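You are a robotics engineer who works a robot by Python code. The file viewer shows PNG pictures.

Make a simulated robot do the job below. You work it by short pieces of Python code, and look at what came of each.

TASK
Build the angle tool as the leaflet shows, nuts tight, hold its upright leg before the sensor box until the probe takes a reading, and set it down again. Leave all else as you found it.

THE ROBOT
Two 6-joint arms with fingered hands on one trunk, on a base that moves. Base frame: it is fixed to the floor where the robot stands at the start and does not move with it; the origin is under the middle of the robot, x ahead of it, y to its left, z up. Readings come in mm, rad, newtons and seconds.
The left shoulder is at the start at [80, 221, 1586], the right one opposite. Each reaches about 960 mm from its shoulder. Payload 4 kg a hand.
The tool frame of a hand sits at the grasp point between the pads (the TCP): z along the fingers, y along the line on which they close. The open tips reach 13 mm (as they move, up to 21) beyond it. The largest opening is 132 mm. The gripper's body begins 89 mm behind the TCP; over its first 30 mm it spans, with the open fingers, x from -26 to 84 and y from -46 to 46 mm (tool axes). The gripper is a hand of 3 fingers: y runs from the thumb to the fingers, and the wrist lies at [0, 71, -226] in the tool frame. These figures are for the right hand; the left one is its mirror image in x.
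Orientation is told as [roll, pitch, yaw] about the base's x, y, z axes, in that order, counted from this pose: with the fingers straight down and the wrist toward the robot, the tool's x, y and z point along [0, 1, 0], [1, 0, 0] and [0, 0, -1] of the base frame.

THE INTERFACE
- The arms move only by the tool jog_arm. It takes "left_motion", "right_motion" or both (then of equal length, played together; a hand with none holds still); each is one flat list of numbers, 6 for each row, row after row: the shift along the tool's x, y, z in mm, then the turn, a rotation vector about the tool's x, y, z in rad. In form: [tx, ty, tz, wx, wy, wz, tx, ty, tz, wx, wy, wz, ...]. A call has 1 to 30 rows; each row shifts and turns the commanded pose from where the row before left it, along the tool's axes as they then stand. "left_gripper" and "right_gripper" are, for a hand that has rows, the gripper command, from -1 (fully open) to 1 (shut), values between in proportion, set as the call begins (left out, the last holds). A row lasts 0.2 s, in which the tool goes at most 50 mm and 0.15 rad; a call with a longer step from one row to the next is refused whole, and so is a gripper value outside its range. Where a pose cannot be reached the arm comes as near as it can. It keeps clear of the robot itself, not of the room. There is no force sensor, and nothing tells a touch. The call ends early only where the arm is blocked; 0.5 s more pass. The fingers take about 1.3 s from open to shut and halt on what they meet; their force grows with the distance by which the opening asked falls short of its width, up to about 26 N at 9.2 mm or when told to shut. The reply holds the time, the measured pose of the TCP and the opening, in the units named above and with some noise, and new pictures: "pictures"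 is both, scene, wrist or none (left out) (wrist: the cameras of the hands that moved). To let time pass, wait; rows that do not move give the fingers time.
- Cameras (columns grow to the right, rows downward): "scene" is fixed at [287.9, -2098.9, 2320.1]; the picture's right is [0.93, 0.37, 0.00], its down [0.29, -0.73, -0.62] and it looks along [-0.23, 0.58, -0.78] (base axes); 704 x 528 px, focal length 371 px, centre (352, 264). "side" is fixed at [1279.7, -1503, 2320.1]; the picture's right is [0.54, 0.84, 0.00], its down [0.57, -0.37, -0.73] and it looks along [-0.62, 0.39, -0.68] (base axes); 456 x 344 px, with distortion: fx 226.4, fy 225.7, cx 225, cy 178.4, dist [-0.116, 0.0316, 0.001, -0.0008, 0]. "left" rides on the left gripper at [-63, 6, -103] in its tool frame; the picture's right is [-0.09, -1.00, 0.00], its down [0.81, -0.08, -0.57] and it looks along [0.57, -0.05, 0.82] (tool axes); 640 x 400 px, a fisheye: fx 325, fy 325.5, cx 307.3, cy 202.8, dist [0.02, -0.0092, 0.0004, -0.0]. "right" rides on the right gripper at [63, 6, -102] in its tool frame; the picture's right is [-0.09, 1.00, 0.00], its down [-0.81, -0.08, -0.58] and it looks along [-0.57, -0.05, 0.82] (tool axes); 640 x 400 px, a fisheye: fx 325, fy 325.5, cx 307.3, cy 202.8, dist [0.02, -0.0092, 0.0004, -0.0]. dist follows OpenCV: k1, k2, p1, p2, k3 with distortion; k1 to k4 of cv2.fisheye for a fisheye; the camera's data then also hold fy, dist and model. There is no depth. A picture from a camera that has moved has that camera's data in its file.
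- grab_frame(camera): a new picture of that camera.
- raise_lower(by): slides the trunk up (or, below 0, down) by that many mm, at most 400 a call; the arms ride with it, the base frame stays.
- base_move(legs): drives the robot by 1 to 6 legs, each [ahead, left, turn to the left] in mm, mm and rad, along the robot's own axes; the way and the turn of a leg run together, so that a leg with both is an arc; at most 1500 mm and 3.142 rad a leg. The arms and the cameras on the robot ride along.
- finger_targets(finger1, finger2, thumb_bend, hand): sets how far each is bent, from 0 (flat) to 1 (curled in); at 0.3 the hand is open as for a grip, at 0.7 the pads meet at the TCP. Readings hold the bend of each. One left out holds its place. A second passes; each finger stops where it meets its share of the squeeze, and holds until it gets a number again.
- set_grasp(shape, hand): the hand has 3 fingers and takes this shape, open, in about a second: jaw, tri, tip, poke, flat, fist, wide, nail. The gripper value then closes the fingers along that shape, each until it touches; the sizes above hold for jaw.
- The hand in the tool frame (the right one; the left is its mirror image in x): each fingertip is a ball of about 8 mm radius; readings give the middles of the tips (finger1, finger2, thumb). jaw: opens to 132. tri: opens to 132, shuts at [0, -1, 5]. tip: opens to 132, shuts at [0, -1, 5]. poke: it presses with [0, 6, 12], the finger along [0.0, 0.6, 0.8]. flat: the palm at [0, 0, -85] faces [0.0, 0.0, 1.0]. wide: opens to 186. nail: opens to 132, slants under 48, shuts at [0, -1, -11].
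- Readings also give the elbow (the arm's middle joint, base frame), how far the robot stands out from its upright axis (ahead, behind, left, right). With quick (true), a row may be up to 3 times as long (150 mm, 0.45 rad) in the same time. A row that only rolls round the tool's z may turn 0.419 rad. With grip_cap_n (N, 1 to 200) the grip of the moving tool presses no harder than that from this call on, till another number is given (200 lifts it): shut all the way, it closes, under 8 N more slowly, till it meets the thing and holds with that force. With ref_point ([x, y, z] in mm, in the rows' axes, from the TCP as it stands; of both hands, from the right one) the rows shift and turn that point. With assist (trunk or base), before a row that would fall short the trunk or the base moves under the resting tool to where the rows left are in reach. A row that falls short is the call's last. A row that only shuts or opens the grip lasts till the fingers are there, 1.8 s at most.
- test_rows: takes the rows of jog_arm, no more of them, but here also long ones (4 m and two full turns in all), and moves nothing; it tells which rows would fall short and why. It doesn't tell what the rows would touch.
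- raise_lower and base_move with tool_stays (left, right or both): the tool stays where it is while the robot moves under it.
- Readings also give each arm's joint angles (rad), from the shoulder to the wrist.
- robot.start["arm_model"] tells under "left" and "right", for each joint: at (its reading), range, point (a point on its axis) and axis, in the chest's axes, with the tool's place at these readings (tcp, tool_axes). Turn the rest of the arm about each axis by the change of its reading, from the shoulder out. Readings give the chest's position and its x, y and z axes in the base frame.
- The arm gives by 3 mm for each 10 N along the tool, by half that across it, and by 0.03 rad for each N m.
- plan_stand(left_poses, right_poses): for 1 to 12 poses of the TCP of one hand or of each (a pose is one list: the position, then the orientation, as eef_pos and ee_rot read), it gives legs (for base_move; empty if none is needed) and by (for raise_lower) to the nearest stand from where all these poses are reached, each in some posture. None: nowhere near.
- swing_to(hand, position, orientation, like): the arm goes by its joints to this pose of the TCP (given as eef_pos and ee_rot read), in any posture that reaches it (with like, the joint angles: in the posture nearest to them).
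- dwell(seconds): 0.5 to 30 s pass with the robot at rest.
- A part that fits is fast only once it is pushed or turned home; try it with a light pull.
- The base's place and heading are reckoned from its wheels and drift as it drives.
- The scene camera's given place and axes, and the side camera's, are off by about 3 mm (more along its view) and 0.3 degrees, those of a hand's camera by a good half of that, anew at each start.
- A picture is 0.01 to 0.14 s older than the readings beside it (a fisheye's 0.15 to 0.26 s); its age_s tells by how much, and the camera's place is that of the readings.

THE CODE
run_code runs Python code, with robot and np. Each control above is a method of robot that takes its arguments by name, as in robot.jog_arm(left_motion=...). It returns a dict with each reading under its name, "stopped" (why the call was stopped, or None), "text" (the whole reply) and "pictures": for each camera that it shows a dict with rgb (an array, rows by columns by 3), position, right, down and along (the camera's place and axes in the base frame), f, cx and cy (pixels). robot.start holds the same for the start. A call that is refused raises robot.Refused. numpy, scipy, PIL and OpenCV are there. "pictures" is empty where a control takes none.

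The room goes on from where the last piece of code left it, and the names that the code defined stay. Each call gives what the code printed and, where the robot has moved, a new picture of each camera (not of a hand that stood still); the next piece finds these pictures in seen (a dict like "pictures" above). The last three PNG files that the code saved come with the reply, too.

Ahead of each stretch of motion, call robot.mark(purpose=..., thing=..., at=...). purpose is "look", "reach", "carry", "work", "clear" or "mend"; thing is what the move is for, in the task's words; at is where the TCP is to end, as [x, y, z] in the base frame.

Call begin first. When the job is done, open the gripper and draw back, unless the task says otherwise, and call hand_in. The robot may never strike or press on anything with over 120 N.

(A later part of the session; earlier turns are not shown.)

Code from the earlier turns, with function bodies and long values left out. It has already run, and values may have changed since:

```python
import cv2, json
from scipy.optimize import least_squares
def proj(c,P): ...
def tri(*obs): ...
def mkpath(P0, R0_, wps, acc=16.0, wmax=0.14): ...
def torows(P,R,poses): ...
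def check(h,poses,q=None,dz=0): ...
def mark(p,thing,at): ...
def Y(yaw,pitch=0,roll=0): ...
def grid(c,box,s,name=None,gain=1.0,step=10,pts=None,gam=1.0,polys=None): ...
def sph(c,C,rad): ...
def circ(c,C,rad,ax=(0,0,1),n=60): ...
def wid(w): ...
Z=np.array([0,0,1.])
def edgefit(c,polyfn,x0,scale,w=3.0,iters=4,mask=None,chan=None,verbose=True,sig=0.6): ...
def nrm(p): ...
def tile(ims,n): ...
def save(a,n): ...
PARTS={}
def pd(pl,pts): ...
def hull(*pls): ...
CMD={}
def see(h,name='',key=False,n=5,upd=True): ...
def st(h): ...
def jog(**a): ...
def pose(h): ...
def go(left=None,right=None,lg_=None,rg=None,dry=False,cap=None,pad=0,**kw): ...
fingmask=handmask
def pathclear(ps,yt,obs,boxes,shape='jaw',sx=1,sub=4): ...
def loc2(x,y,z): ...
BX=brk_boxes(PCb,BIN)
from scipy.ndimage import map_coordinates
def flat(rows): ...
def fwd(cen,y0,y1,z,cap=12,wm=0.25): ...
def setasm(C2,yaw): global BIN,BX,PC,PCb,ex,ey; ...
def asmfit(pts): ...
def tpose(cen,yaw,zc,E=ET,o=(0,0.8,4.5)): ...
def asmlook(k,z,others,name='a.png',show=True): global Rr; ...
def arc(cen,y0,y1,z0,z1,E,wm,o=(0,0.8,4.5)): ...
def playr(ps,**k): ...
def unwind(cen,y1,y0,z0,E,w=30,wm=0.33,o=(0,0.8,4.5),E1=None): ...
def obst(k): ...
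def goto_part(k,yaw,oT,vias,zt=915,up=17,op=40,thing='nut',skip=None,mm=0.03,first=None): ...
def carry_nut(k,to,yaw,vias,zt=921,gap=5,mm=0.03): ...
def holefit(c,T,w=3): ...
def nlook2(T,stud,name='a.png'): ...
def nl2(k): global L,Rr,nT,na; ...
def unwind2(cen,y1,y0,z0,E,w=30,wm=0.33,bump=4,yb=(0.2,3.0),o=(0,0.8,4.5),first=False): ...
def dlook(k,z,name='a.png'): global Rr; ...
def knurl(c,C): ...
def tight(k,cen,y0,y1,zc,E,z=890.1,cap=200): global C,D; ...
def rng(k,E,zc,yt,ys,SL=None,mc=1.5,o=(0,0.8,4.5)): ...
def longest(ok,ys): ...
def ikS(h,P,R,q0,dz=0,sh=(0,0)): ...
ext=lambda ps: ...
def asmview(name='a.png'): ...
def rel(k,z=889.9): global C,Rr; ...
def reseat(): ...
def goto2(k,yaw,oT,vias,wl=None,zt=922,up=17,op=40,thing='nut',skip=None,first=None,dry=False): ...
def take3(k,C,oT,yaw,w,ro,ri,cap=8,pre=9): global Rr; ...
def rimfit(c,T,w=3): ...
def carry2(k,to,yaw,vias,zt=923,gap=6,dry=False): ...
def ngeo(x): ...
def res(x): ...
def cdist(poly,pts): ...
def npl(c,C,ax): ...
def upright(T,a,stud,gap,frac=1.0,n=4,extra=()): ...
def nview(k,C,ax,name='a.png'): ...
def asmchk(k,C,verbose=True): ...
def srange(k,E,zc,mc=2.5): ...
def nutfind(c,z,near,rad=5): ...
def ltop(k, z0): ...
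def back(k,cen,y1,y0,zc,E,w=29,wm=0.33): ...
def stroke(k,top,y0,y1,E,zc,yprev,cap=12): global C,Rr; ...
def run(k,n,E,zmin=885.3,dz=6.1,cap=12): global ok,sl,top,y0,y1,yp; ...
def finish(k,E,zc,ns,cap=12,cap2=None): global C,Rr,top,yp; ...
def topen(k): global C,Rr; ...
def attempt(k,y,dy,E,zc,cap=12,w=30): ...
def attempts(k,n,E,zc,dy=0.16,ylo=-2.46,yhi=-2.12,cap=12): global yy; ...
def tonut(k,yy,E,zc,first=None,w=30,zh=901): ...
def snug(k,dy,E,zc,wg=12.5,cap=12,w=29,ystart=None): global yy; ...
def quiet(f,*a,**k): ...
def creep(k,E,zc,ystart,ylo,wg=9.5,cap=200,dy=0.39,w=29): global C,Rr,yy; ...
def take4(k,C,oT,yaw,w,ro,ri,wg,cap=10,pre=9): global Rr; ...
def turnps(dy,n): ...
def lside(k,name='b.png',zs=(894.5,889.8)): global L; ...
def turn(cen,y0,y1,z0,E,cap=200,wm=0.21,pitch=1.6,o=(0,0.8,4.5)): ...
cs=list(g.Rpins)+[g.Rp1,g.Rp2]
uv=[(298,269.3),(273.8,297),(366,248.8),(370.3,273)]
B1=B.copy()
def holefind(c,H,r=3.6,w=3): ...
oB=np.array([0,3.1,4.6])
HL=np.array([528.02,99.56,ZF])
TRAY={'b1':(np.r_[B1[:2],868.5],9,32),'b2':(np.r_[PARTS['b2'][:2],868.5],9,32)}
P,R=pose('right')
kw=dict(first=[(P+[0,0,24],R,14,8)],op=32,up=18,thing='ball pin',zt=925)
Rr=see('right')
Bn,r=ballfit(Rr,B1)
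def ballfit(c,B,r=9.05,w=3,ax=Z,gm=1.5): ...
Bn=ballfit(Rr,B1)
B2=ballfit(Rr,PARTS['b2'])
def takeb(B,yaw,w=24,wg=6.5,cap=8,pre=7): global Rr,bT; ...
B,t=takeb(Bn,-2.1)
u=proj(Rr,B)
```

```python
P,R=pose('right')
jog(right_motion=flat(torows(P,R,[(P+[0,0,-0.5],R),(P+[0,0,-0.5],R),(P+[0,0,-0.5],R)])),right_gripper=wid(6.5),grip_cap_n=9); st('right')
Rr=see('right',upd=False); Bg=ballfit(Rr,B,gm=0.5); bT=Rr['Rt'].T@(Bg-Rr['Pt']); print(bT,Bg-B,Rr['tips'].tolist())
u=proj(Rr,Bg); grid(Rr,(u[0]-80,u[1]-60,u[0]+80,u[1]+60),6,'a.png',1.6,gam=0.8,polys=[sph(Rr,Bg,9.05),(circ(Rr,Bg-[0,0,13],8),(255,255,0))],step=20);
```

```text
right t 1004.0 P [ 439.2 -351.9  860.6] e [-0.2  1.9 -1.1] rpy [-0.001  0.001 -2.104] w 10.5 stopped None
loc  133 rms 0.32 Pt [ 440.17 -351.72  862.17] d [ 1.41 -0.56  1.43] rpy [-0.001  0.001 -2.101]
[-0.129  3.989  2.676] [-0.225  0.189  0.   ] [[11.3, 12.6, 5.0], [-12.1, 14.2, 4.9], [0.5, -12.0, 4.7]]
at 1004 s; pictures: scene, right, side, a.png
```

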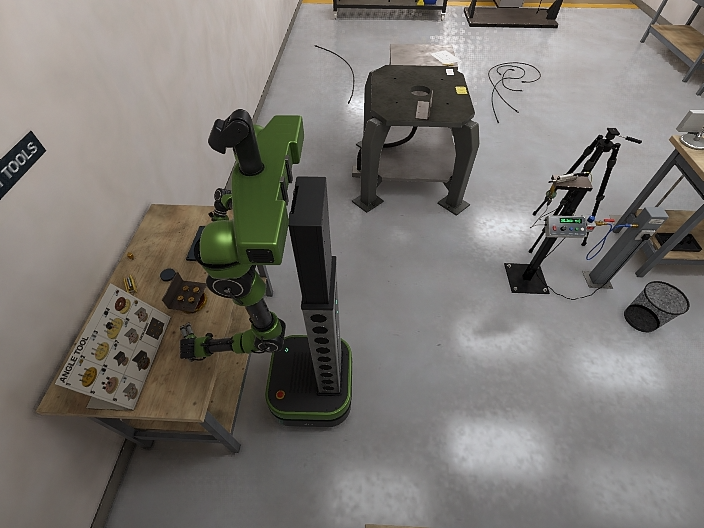

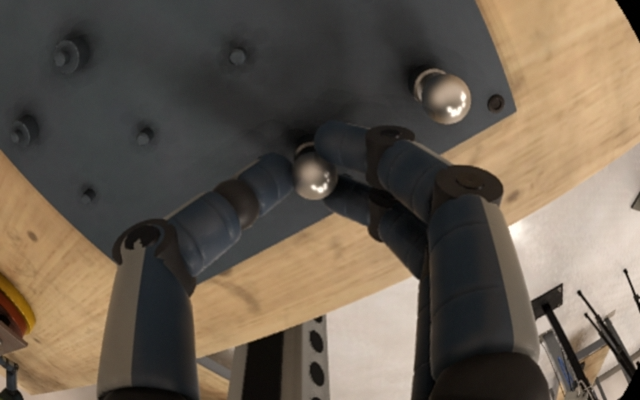

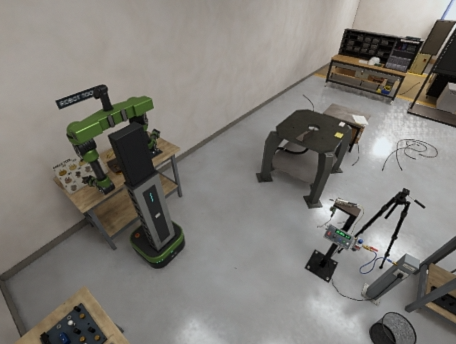

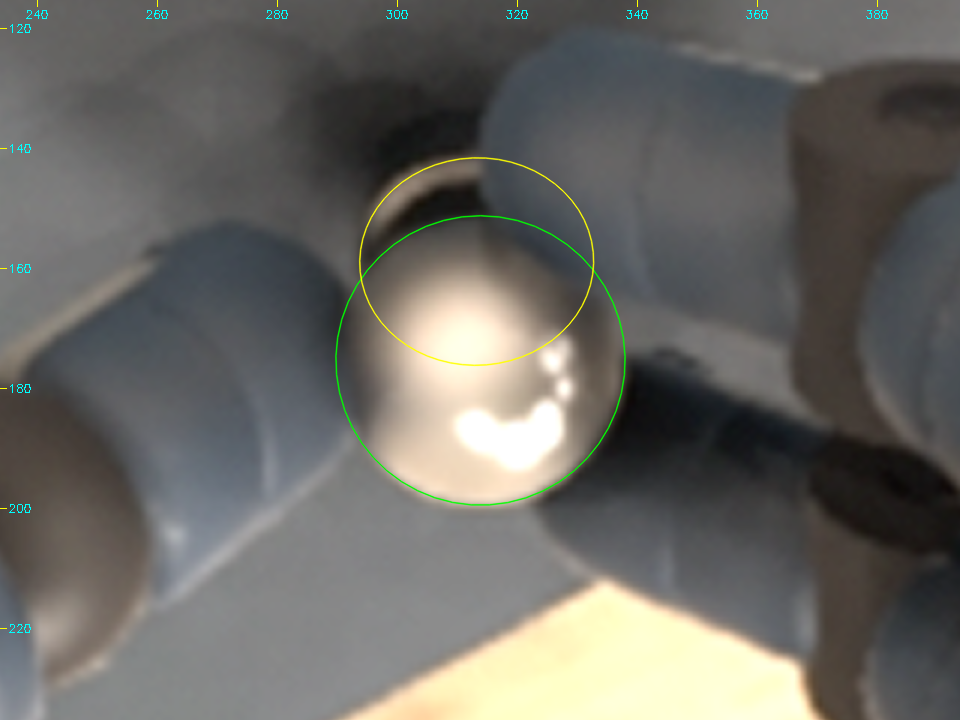

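```python
P,R=pose('right'); Pm=Rr['Pt']; CMD['right']=(P+0.5*(Pm-P),R,0.); P,R=pose('right')
mark('carry','ball pin',HL+[0,0,14]-Y(-2.33)@bT); TRAY.pop('b1')
playr([(P+[0,0,z],R) for z in (2,6,12,20,28,34)])
Rr=see('right',upd=False); Bg=ballfit(Rr,Rr['Pt']+Rr['Rt']@bT,gm=0.5); t=Rr['Rt'].T@(Bg-Rr['Pt']); print(t,Rr['tips'].tolist())
u=proj(Rr,Bg); grid(Rr,(u[0]-60,u[1]-70,u[0]+60,u[1]+40),8,'a.png',1.8,gam=0.8,polys=[sph(Rr,Bg,9.05),(circ(Rr,Bg-[0,0,13],8),(255,255,0))],step=20);
```

```text
t 1005.7 e [ 0.2  1.8 -0.3] rot err [ 0.     0.001 -0.004] [12.6, 14.2, -12.0] None
loc  162 rms 0.35 Pt [ 442.01 -351.7   894.73] d [ 2.51 -1.38 -1.41] rpy [ 0.001  0.001 -2.1  ]
[0.064 3.534 2.676] [[11.3, 12.6, 5.0], [-12.1, 14.2, 4.9], [0.5, -12.0, 4.7]]
at 1006 s; pictures: scene, right, side, a.png
```

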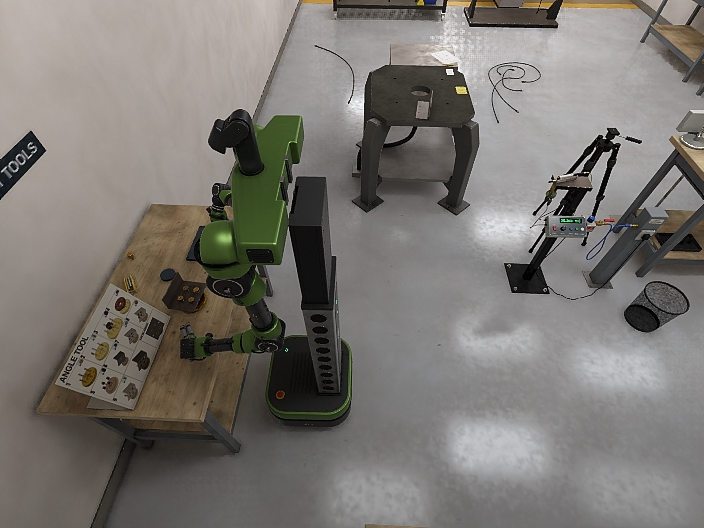

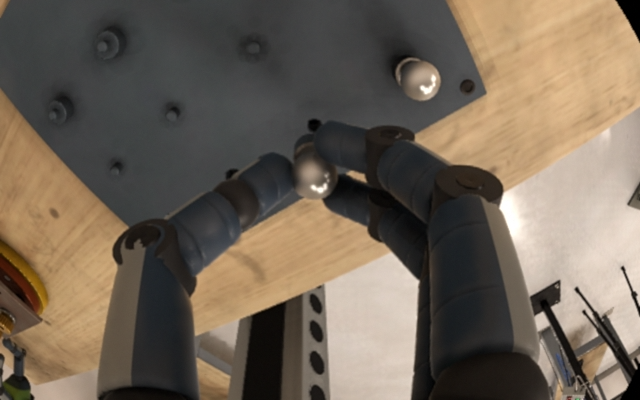

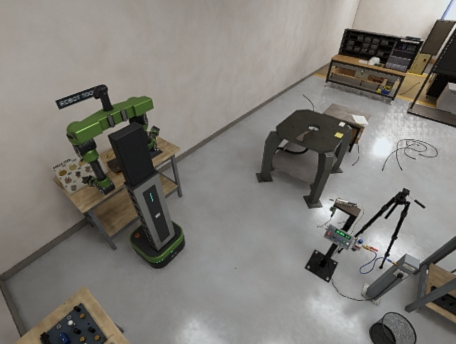

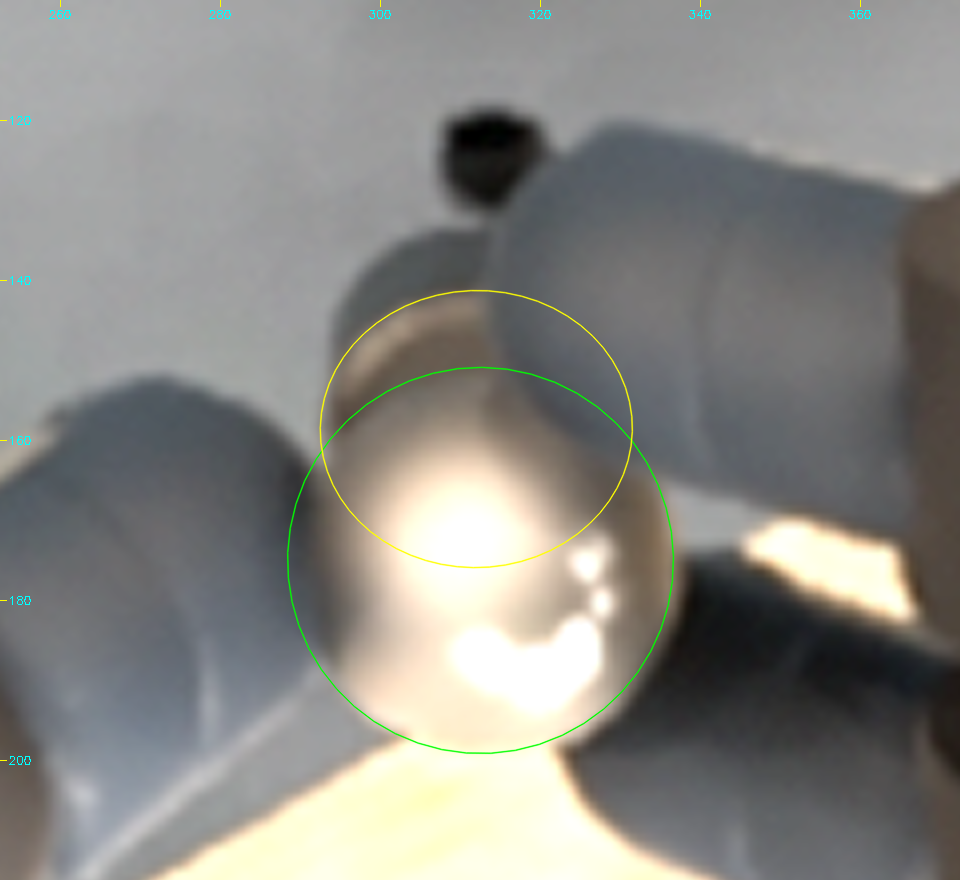

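```python
bT=np.array([0,3.8,2.7]); P,R=pose('right'); Re=Y(-2.33); Pe=HL+[0,0,22.6+24]-Re@bT
w=[(np.array([P[0]+6,P[1]+40,930]),R,35,30),(loc2(-45,-60,938),Y(-2.22),48,50),(np.r_[Pe[:2]+[-16,-14],938],Re,35,14),(Pe+[0,0,4],Re,14,3),(Pe,Re,6)]
ps=mkpath(P,R,w); ck=check('right',ps); pc=pathclear(ps,15,{**obst(None),**TRAY},BX)
lowest=[(p+r@(bT+[0,0,40])).round(0) for p,r in ps]; print(len(ps),ck,min(pc),lowest)
assert ck['margin']>0.05 and min(pc)[0]>5
go(right=w,pad=2)
Rr=see('right',upd=False); L=see('left',upd=False)
Bg=ballfit(Rr,Rr['Pt']+Rr['Rt']@bT,gm=0.5); print(Rr['Rt'].T@(Bg-Rr['Pt']),Bg-HL,Rr['tips'].tolist())
def pinpl(c,B,ax=Z,Ls=10): return [sph(c,B,9.05),(circ(c,B-13*ax,8,ax),(255,255,0)),(circ(c,B-22.6*ax,8,ax),(255,255,0)),(circ(c,B-(22.6+Ls)*ax,3.2,ax),(255,0,0))]
def pview(B,H,ax=Z,Ls=10,name='a.png'):
    u=proj(Rr,B); v=proj(L,0.5*(B+H)); br=(u[0]-55,u[1]-80,u[0]+45,u[1]+35); bl=(v[0]-55,v[1]-40,v[0]+50,v[1]+40)
    hp=lambda c:[(circ(c,H,3.65),(0,255,255))]
    save(tile([grid(Rr,br,5.5,None,1.8,gam=0.8,step=10),grid(L,bl,8,None,1.7,gam=0.8,step=10),grid(Rr,br,5.5,None,1.8,gam=0.8,step=10,polys=pinpl(Rr,B,ax,Ls)+hp(Rr)),grid(L,bl,8,None,1.7,gam=0.8,step=10,polys=pinpl(L,B,ax,Ls)+hp(L))],2),name)
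pview(Bg,HL)
```

```text
15 {'margin': np.float64(0.21), 'err': np.float64(0.0), 'dq': np.float64(0.13), 'q': array([-0.31,  0.11,  0.  ,  1.59,  0.36, -1.1 ,  2.57])} (19.9, 'sb') [array([ 439., -348.,  860.]), array([ 442., -329.,  876.]), array([ 446., -293.,  888.]), array([ 449., -248.,  889.]), array([ 452., -203.,  890.]), array([ 456., -158.,  892.]), array([ 459., -114.,  893.]), array([462., -69., 894.]), array([469., -27., 895.]), array([479.,   9., 895.]), array([492.,  39., 895.]), array([505.,  69., 895.]), array([517.,  89., 891.]), array([526.,  97., 884.]), array([528., 100., 878.])]
right t 1010.2 P [531.4 104.  921.2] e [0.8 1.7 0.3] rpy [ 0.003 -0.002 -2.325] w 9.7 stopped None
loc  178 rms 0.27 Pt [531.67 104.19 920.88] d [-0.16 -0.05 -0.4 ] rpy [ 0.003 -0.002 -2.324]
loc  138 rms 0.28 Pt [472.36 217.43 869.73] d [0.17 0.37 0.09] rpy [ 0.    -1.197 -0.978]
[0.118 2.825 2.698] [ 1.812  2.477 46.588] [[12.3, 12.4, 4.5], [-12.0, 13.0, 3.7], [0.5, -12.0, 4.7]]
at 1010 s; pictures: scene, right, side, a.png
```

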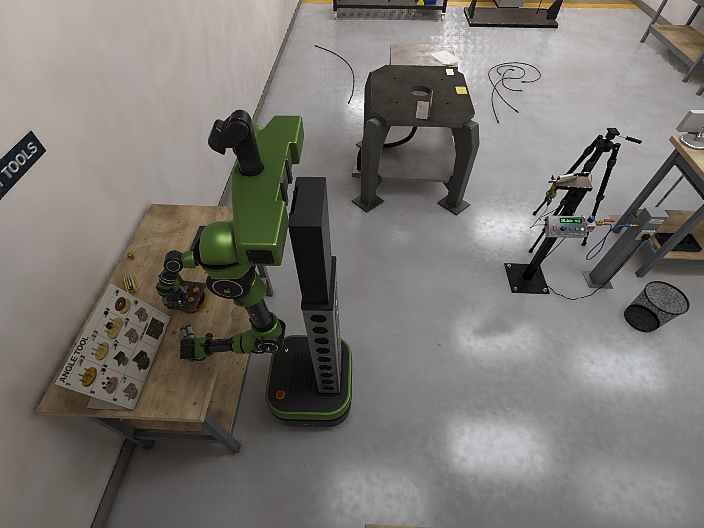

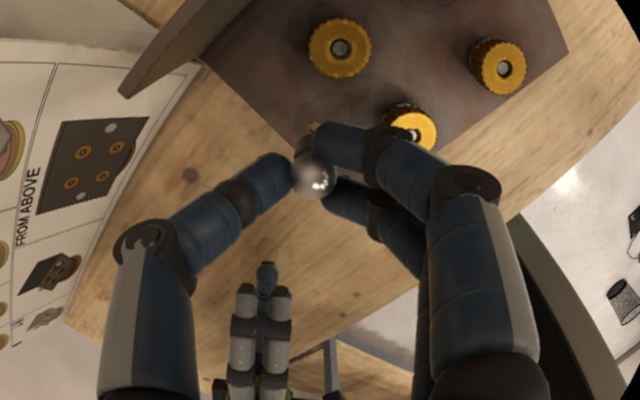

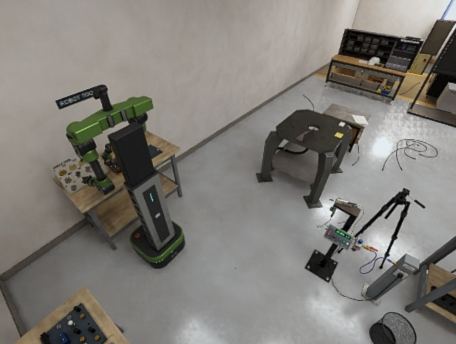

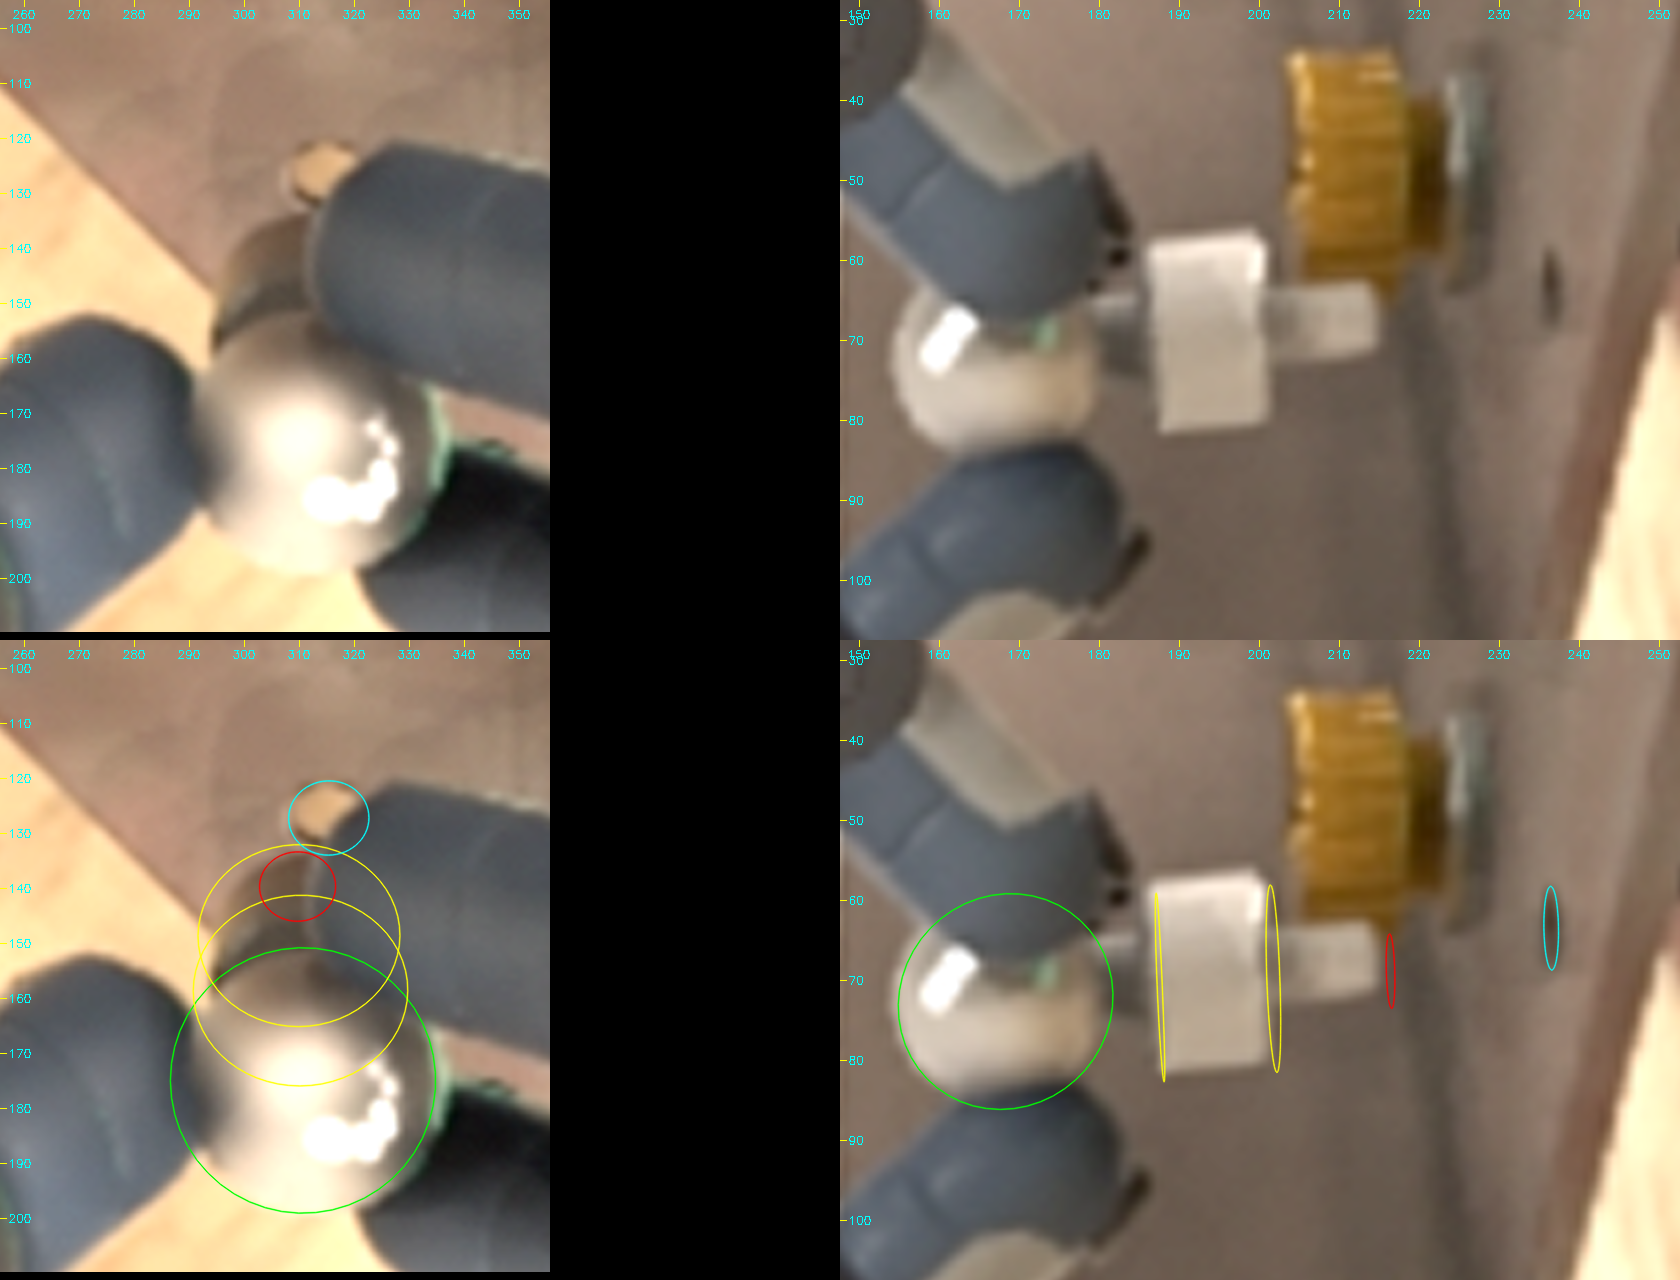

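```python
print(L['position'],Rr['position'])
def sil(c,B,ax,r,d0,d1,n=8):
    out=[];nr=[]
    for d in np.linspace(d0,d1,n):
        Q=B-d*ax; v=Q-c['position']; e=np.cross(v,ax); e/=np.linalg.norm(e)
        for s in (1,-1):
            p=proj(c,Q+s*r*e); q=proj(c,Q); out.append(p); nr.append((p-q)/np.linalg.norm(p-q))
    return np.array(out),np.array(nr)
def edgepts(c,p,n,w):
    im=cv2.GaussianBlur(c['rgb'].astype(np.float32),(0,0),0.6); t=np.arange(-w,w+.01,0.25); S=p[:,None,:]+t[None,:,None]*n[:,None,:]
    v=np.stack([map_coordinates(im[...,k],[S[...,1],S[...,0]],order=1) for k in range(3)],-1); gr=np.linalg.norm(np.gradient(v,axis=1),axis=2)
    wt=gr**3*np.exp(-(t/w)**2); off=(wt*t).sum(1)/np.maximum(wt.sum(1),1e-9); return p+off[:,None]*n,gr.max(1)
def pinfit(B,ax=Z,useL=True,shank=True):
    x=np.r_[B,ax[:2]/ax[2]]; mR=fingmask(Rr,grow=1.0)
    def parts(x):
        B=x[:3]; a=np.r_[x[3:5],1]; a/=np.linalg.norm(a); o=[]
        p=sph(Rr,B,9.05); o.append((Rr,p,nrm(p),'ballR'))
        p=circ(Rr,B-22.3*a,7.9,a,60); o.append((Rr,p,nrm(p),'footR'))
        if useL:
            p=sph(L,B,9.05); o.append((L,p,nrm(p),'ballL')); o.append((L,*sil(L,B,a,8.0,14,21),'bodyL'))
            if shank: o.append((L,*sil(L,B,a,3.2,24,30),'shL'))
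        return o
    w=3
    for it in range(5):
        obs=[]; a=np.r_[x[3:5],1]; a/=np.linalg.norm(a)
        for c,p,n,nm in parts(x):
            q,s=edgepts(c,p,n,w); ww=np.minimum(s/np.percentile(s,70),1)
            if c is Rr: ww=ww*(1-mR[q[:,1].astype(int),q[:,0].astype(int)])
            if nm=='ballR': ww*=pd(hull(circ(c,x[:3]-13*a,8.5,a)),p)<-1.5
            if nm=='footR': ww*=pd(hull(circ(c,x[:3]-13*a,8.3,a)),p)<-1.5
            if nm=='ballL': ww*=((p-proj(L,x[:3]))@(proj(L,x[:3]+a)-proj(L,x[:3])))/np.linalg.norm(p-proj(L,x[:3]),axis=1)/np.linalg.norm(proj(L,x[:3]+a)-proj(L,x[:3]))>0.55
            obs.append((q,n,ww))
        f=lambda y:np.concatenate([ww*((p-q)*n).sum(1) for (c,p,_,nm),(q,n,ww) in zip(parts(y),obs)]+[[(y[2]-B[2])*(0.1 if useL else 10)],(y[3:5]-ax[:2]/ax[2])*2])
        s=least_squares(f,x,loss='soft_l1',f_scale=0.3,x_scale=[.3,.3,.3,.02,.02]); x=s.x; w=max(1.5,w*0.75)
    a=np.r_[x[3:5],1]; return x[:3],a/np.linalg.norm(a)
Bp,ap=pinfit(Bg+[0,0,0.5]); print(Bp-HL,ap,'tip',Bp-32.4*ap-HL,'tool',Rr['Rt'].T@(Bp-Rr['Pt']))
Hn,r=holefind(Rr,HL); print(Hn-HL,r)
pview(Bp,HL,ap)
```

```text
[365.919 259.809 911.296] [ 571.576   57.263 1024.005]
[ 1.388  1.994 46.924] [ 0.032 -0.003  0.999] tip [ 0.357  2.077 14.541] tool [0.14  3.468 2.364]
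[ 0.502 -0.304  0.   ] 2.4440104798044233
at 1010 s; pictures: a.png
```

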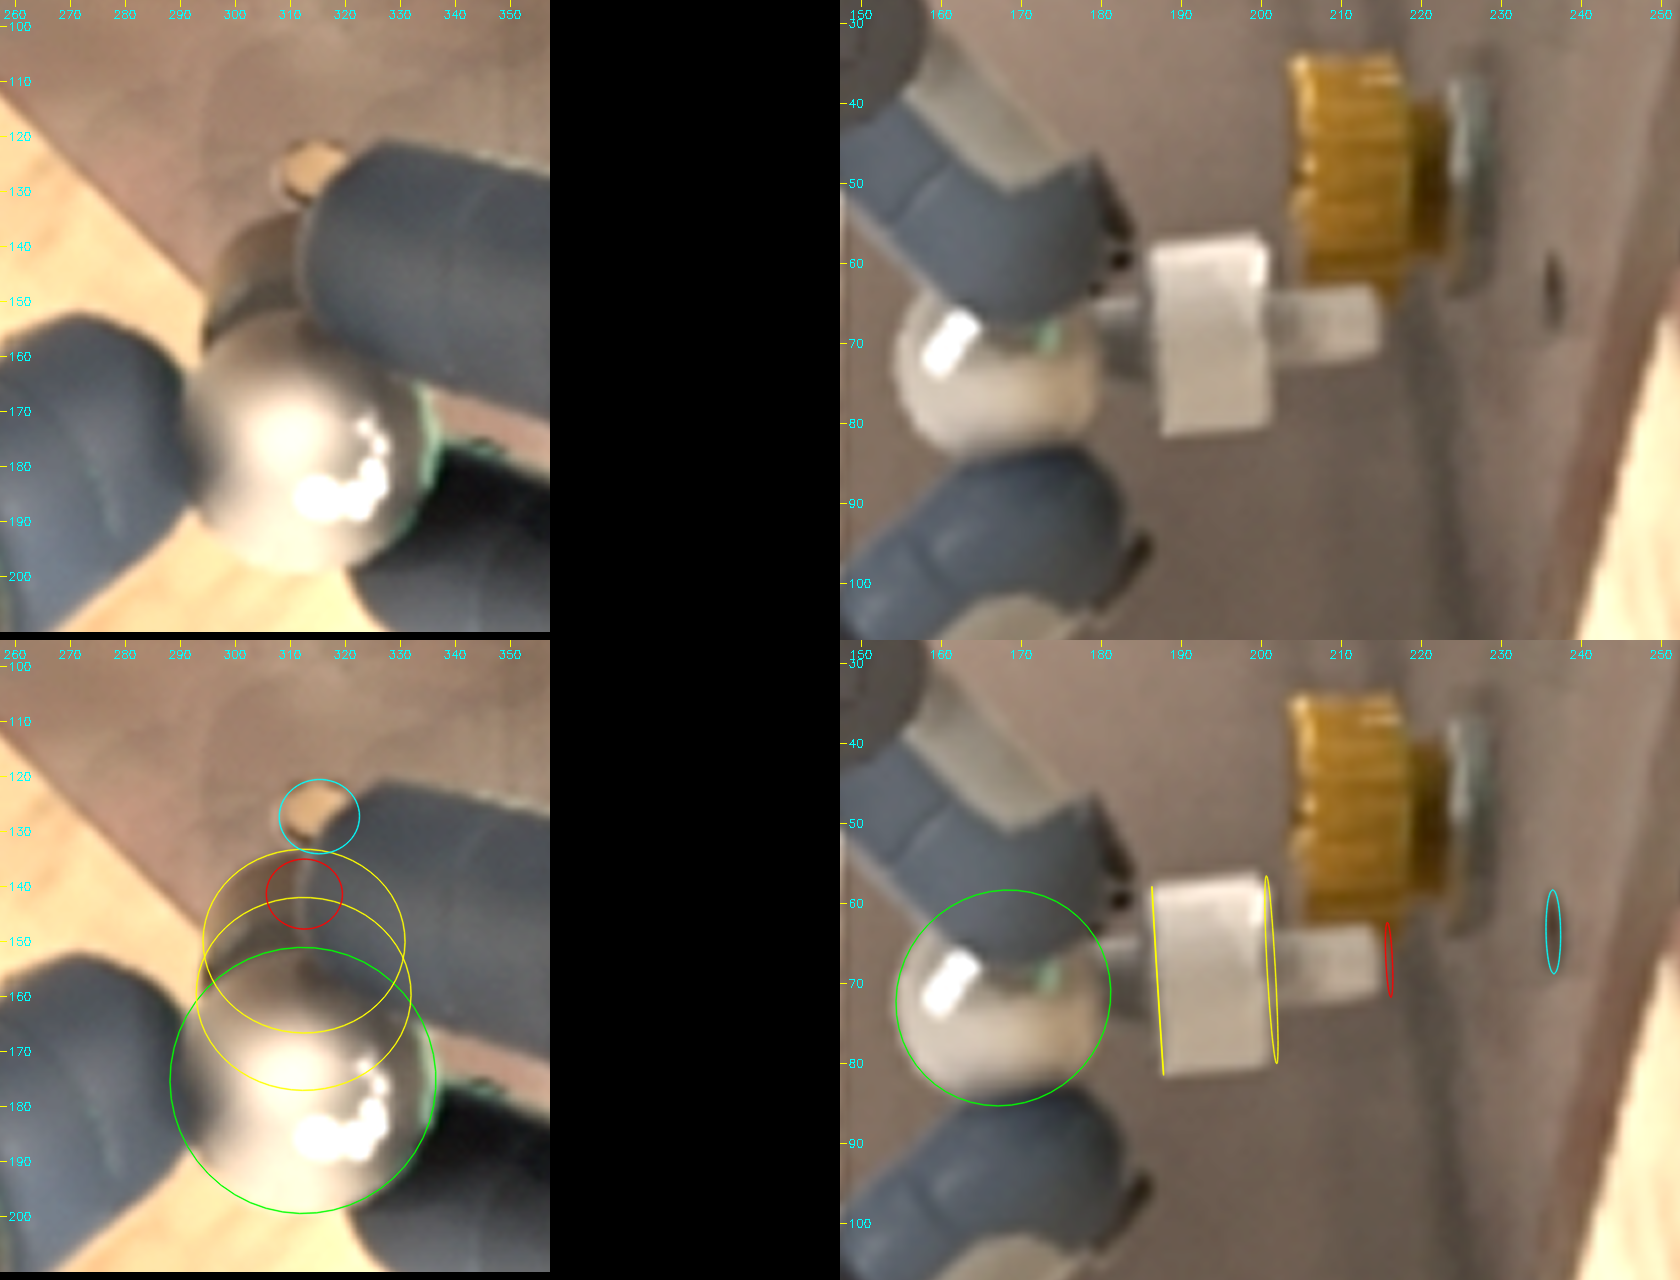

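```python
d=-np.array([0.65,1.85,14.5-1.8]); P,R=pose('right')
playr([(P+[d[0]*0.6,d[1]*0.6,-3],R),(P+[d[0],d[1],-8],R),(P+[d[0],d[1],d[2]+1],R),(P+d,R),(P+d,R)])
bT=np.array([0.14,3.47,2.36])
def plook(H,useL=True,shank=True):
    global Rr,L,Bp,ap
    Rr=see('right',upd=False); L=see('left',upd=False)
    Bp,ap=pinfit(Rr['Pt']+Rr['Rt']@bT,useL=useL,shank=shank); print('ball',(Bp-H).round(2),ap.round(3),'tip',(Bp-32.2*ap-H).round(2),'tool',(Rr['Rt'].T@(Bp-Rr['Pt'])).round(2),'arm err',(Rr['Pt']-CMD['right'][0]).round(2),Rr['tips'].tolist())
    pview(Bp,H,ap,9.6)
plook(HL)
```

```text
t 1011.4 e [ 0.2 -0.9  1.2] rot err [-0.005 -0.     0.004] [12.4, 13.0, -12.0] None
loc  151 rms 0.26 Pt [530.31 100.36 909.91] d [0.48 0.42 0.25] rpy [ 0.003 -0.003 -2.324]
loc  128 rms 0.29 Pt [472.25 217.39 869.76] d [0.06 0.32 0.12] rpy [ 0.    -1.197 -0.978]
ball [ 0.05 -1.78 35.89] [0.025 0.01  1.   ] tip [-0.76 -2.09  3.71] tool [0.12 3.41 2.43] arm err [ 0.33 -0.11  1.71] [[12.3, 12.4, 4.5], [-12.0, 13.0, 3.7], [0.5, -12.0, 4.7]]
at 1011 s; pictures: scene, right, side, a.png
```

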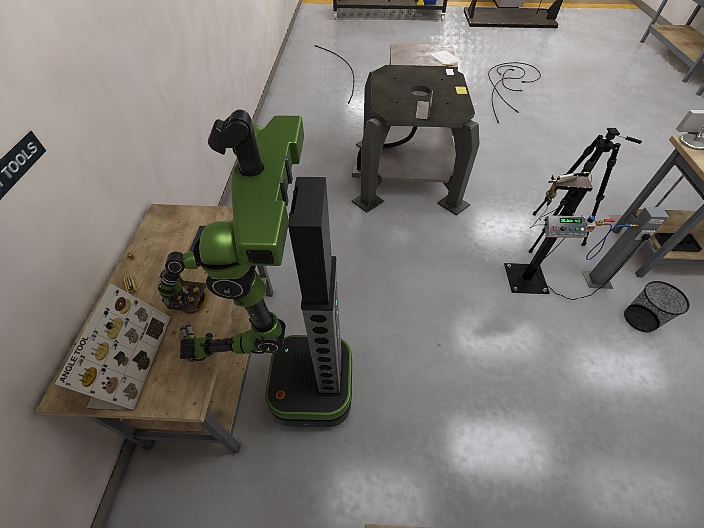

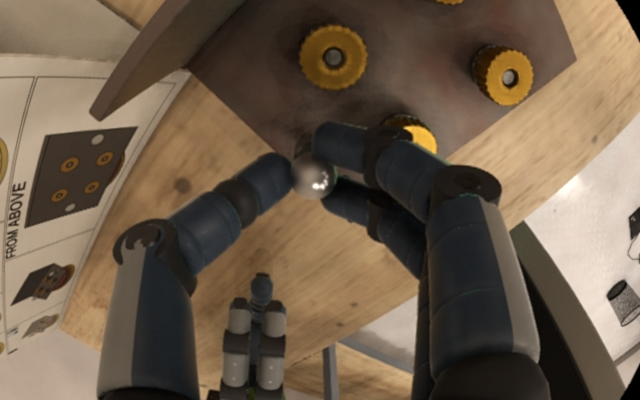

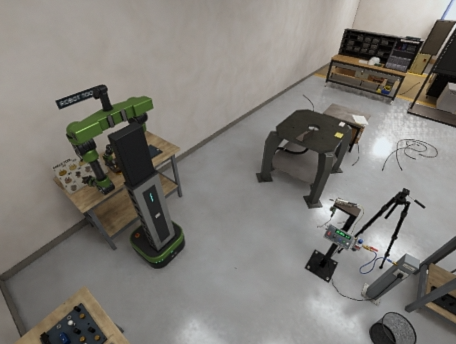

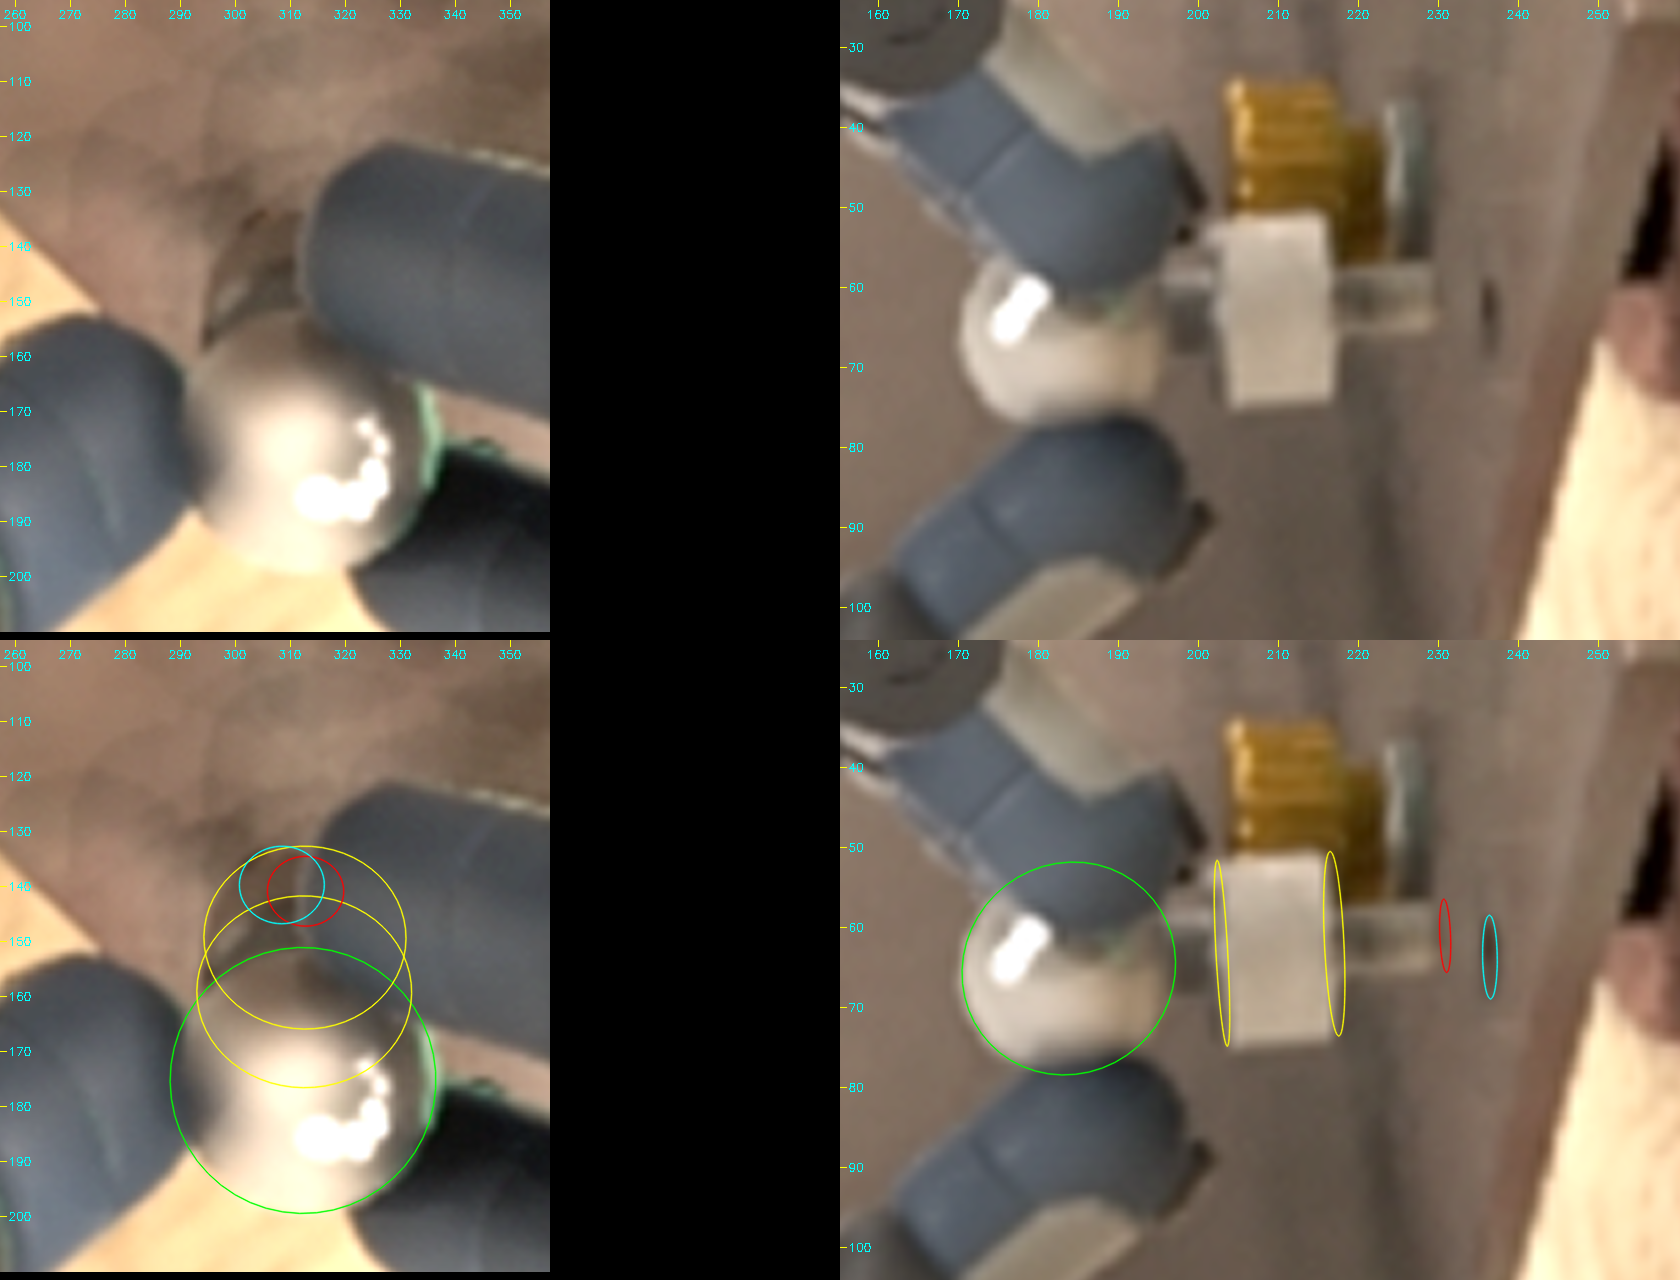

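```python
P,R=pose('right'); d=np.array([0.65,1.8,-2.6])
playr([(P+[d[0],d[1],-0.8],R),(P+d,R),(P+d,R)]); plook(HL)
```

```text
t 1012.2 e [-0.3  0.6  1.1] rot err [-0.004 -0.002  0.005] [12.4, 13.0, -12.0] None
loc  173 rms 0.30 Pt [531.07 103.25 906.57] d [ 0.98  0.28 -0.26] rpy [ 0.004 -0.002 -2.324]
loc  136 rms 0.28 Pt [472.37 217.44 869.67] d [0.18 0.37 0.03] rpy [ 0.    -1.197 -0.978]
ball [ 0.77  1.09 32.53] [0.027 0.001 1.   ] tip [-0.1   1.05  0.34] tool [0.1  3.45 2.45] arm err [0.44 0.98 0.97] [[12.3, 12.4, 4.5], [-12.0, 13.0, 3.7], [0.5, -12.0, 4.7]]
at 1012 s; pictures: scene, right, side, a.png
```

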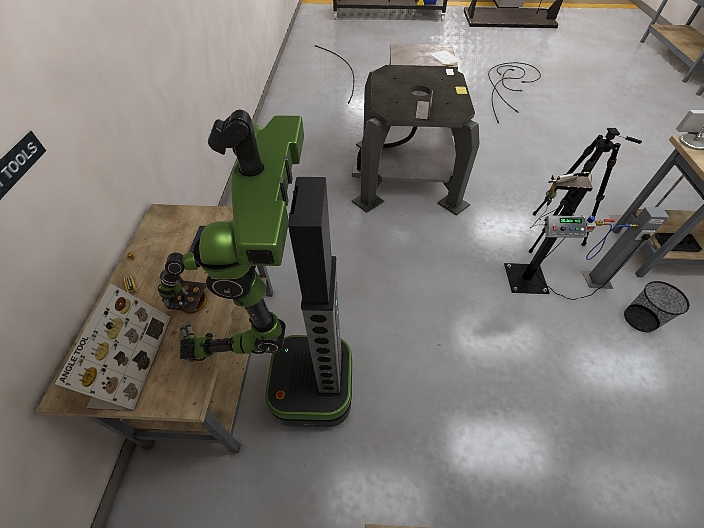

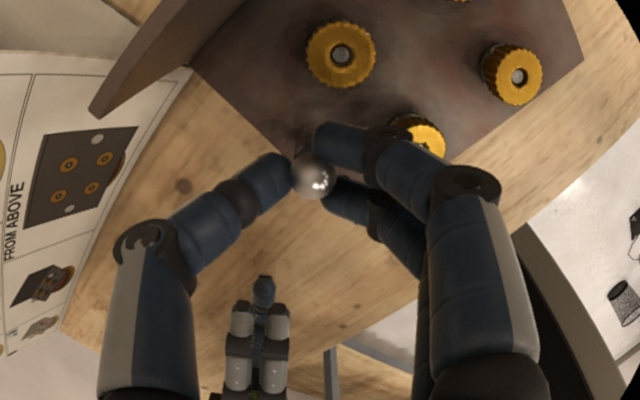

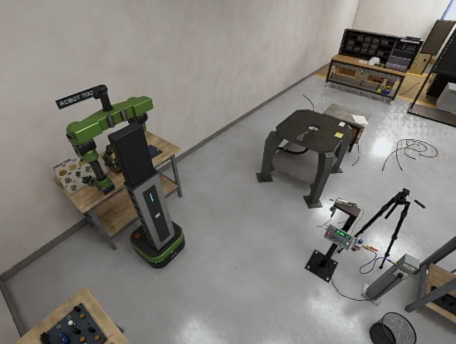

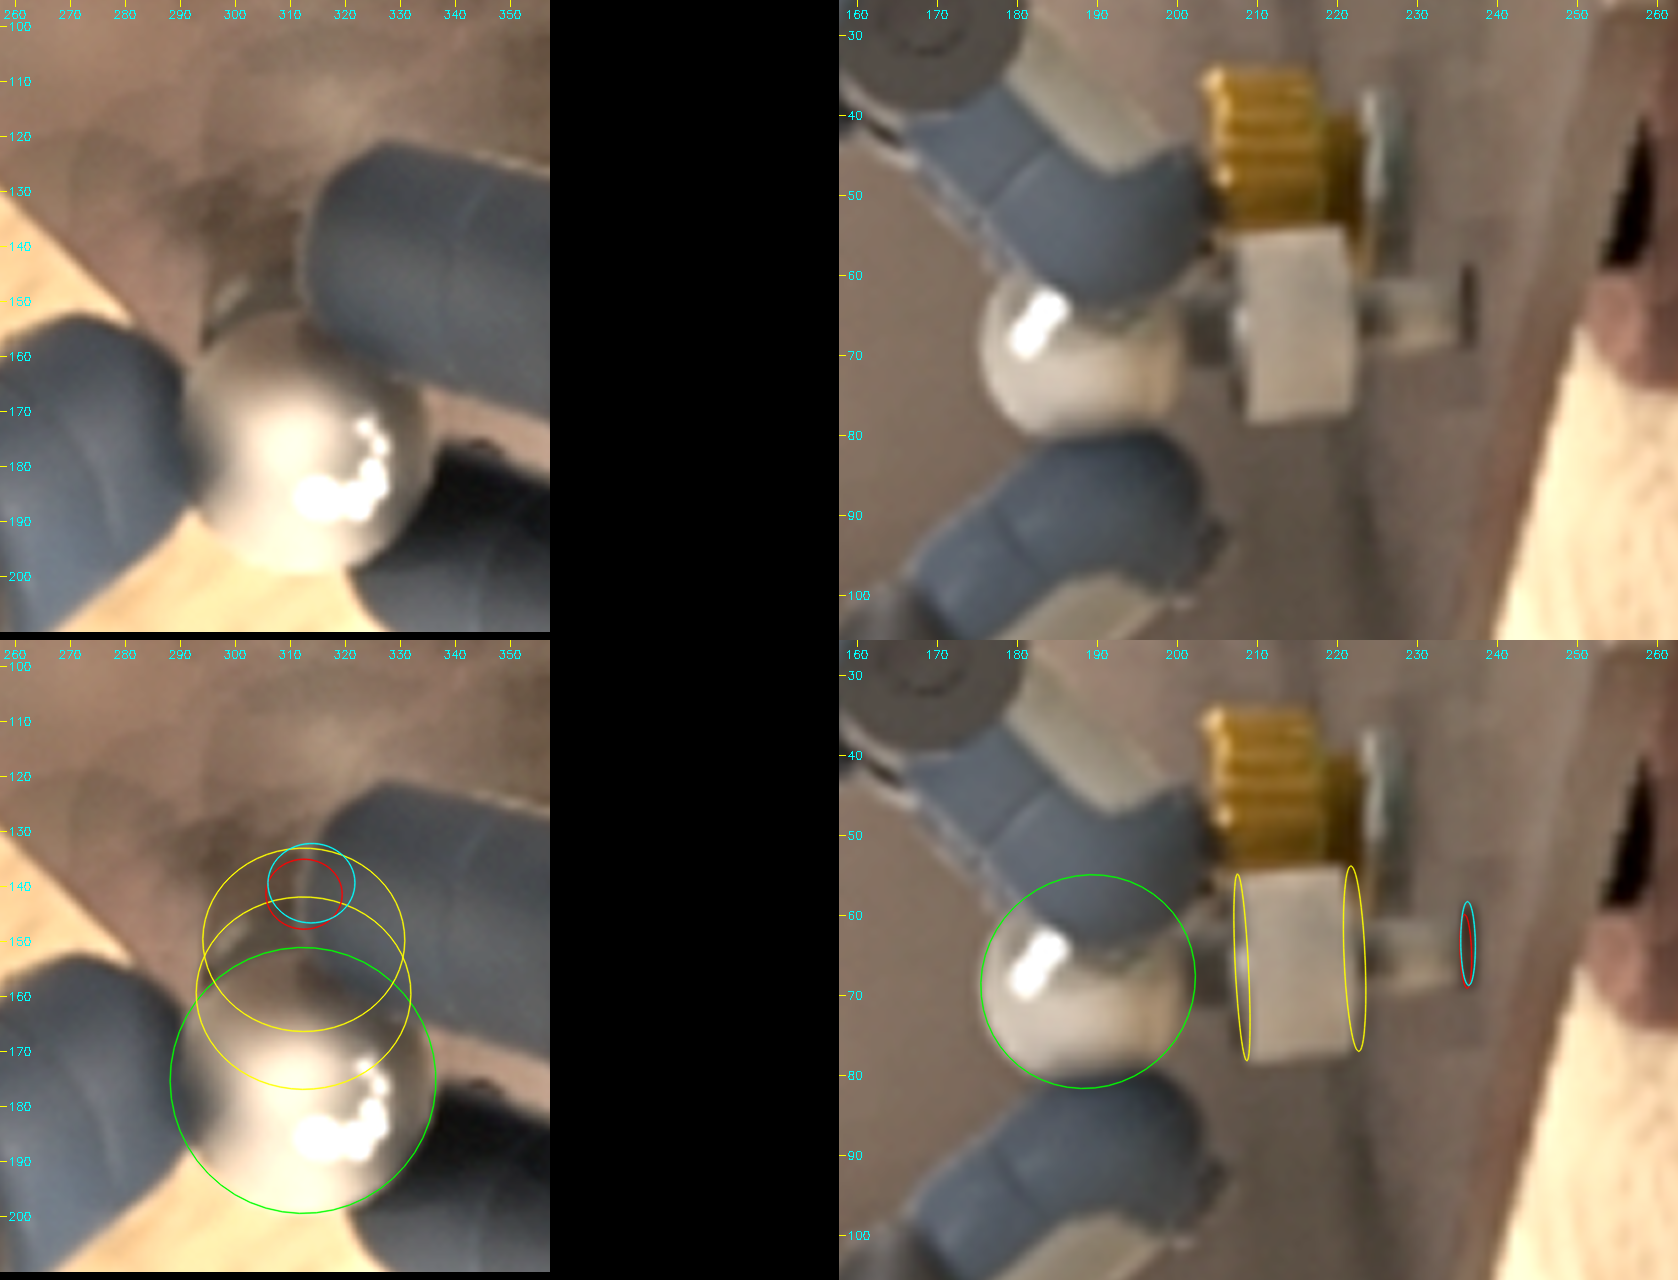

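```python
P,R=pose('right'); d=np.array([-0.1,-0.6,0])
playr([(P+d+[0,0,z],R) for z in (-0.4,-1.4,-2.6,-3.8,-4.8)]); plook(HL,shank=False)
```

```text
t 1013.8 e [-1.1  0.2  1.8] rot err [-0.001 -0.001  0.003] [8.2, 8.7, -6.3] None
loc  144 rms 0.44 Pt [530.97 103.28 902.92] d [2.39 1.27 0.23] rpy [ 0.003  0.003 -2.325]
loc  130 rms 0.27 Pt [471.91 218.06 869.83] d [0.11 0.59 0.13] rpy [ 0.    -1.198 -0.978]
ball [-3.16  1.45 27.58] [-0.203  0.047  0.978] tip [ 3.36 -0.07 -3.92] tool [-2.91  5.85  3.72] arm err [0.44 1.61 2.12] [[11.8, 8.2, 2.7], [-11.5, 8.7, 3.3], [0.1, -6.3, 2.4]]
at 1014 s; pictures: scene, right, side, a.png
```

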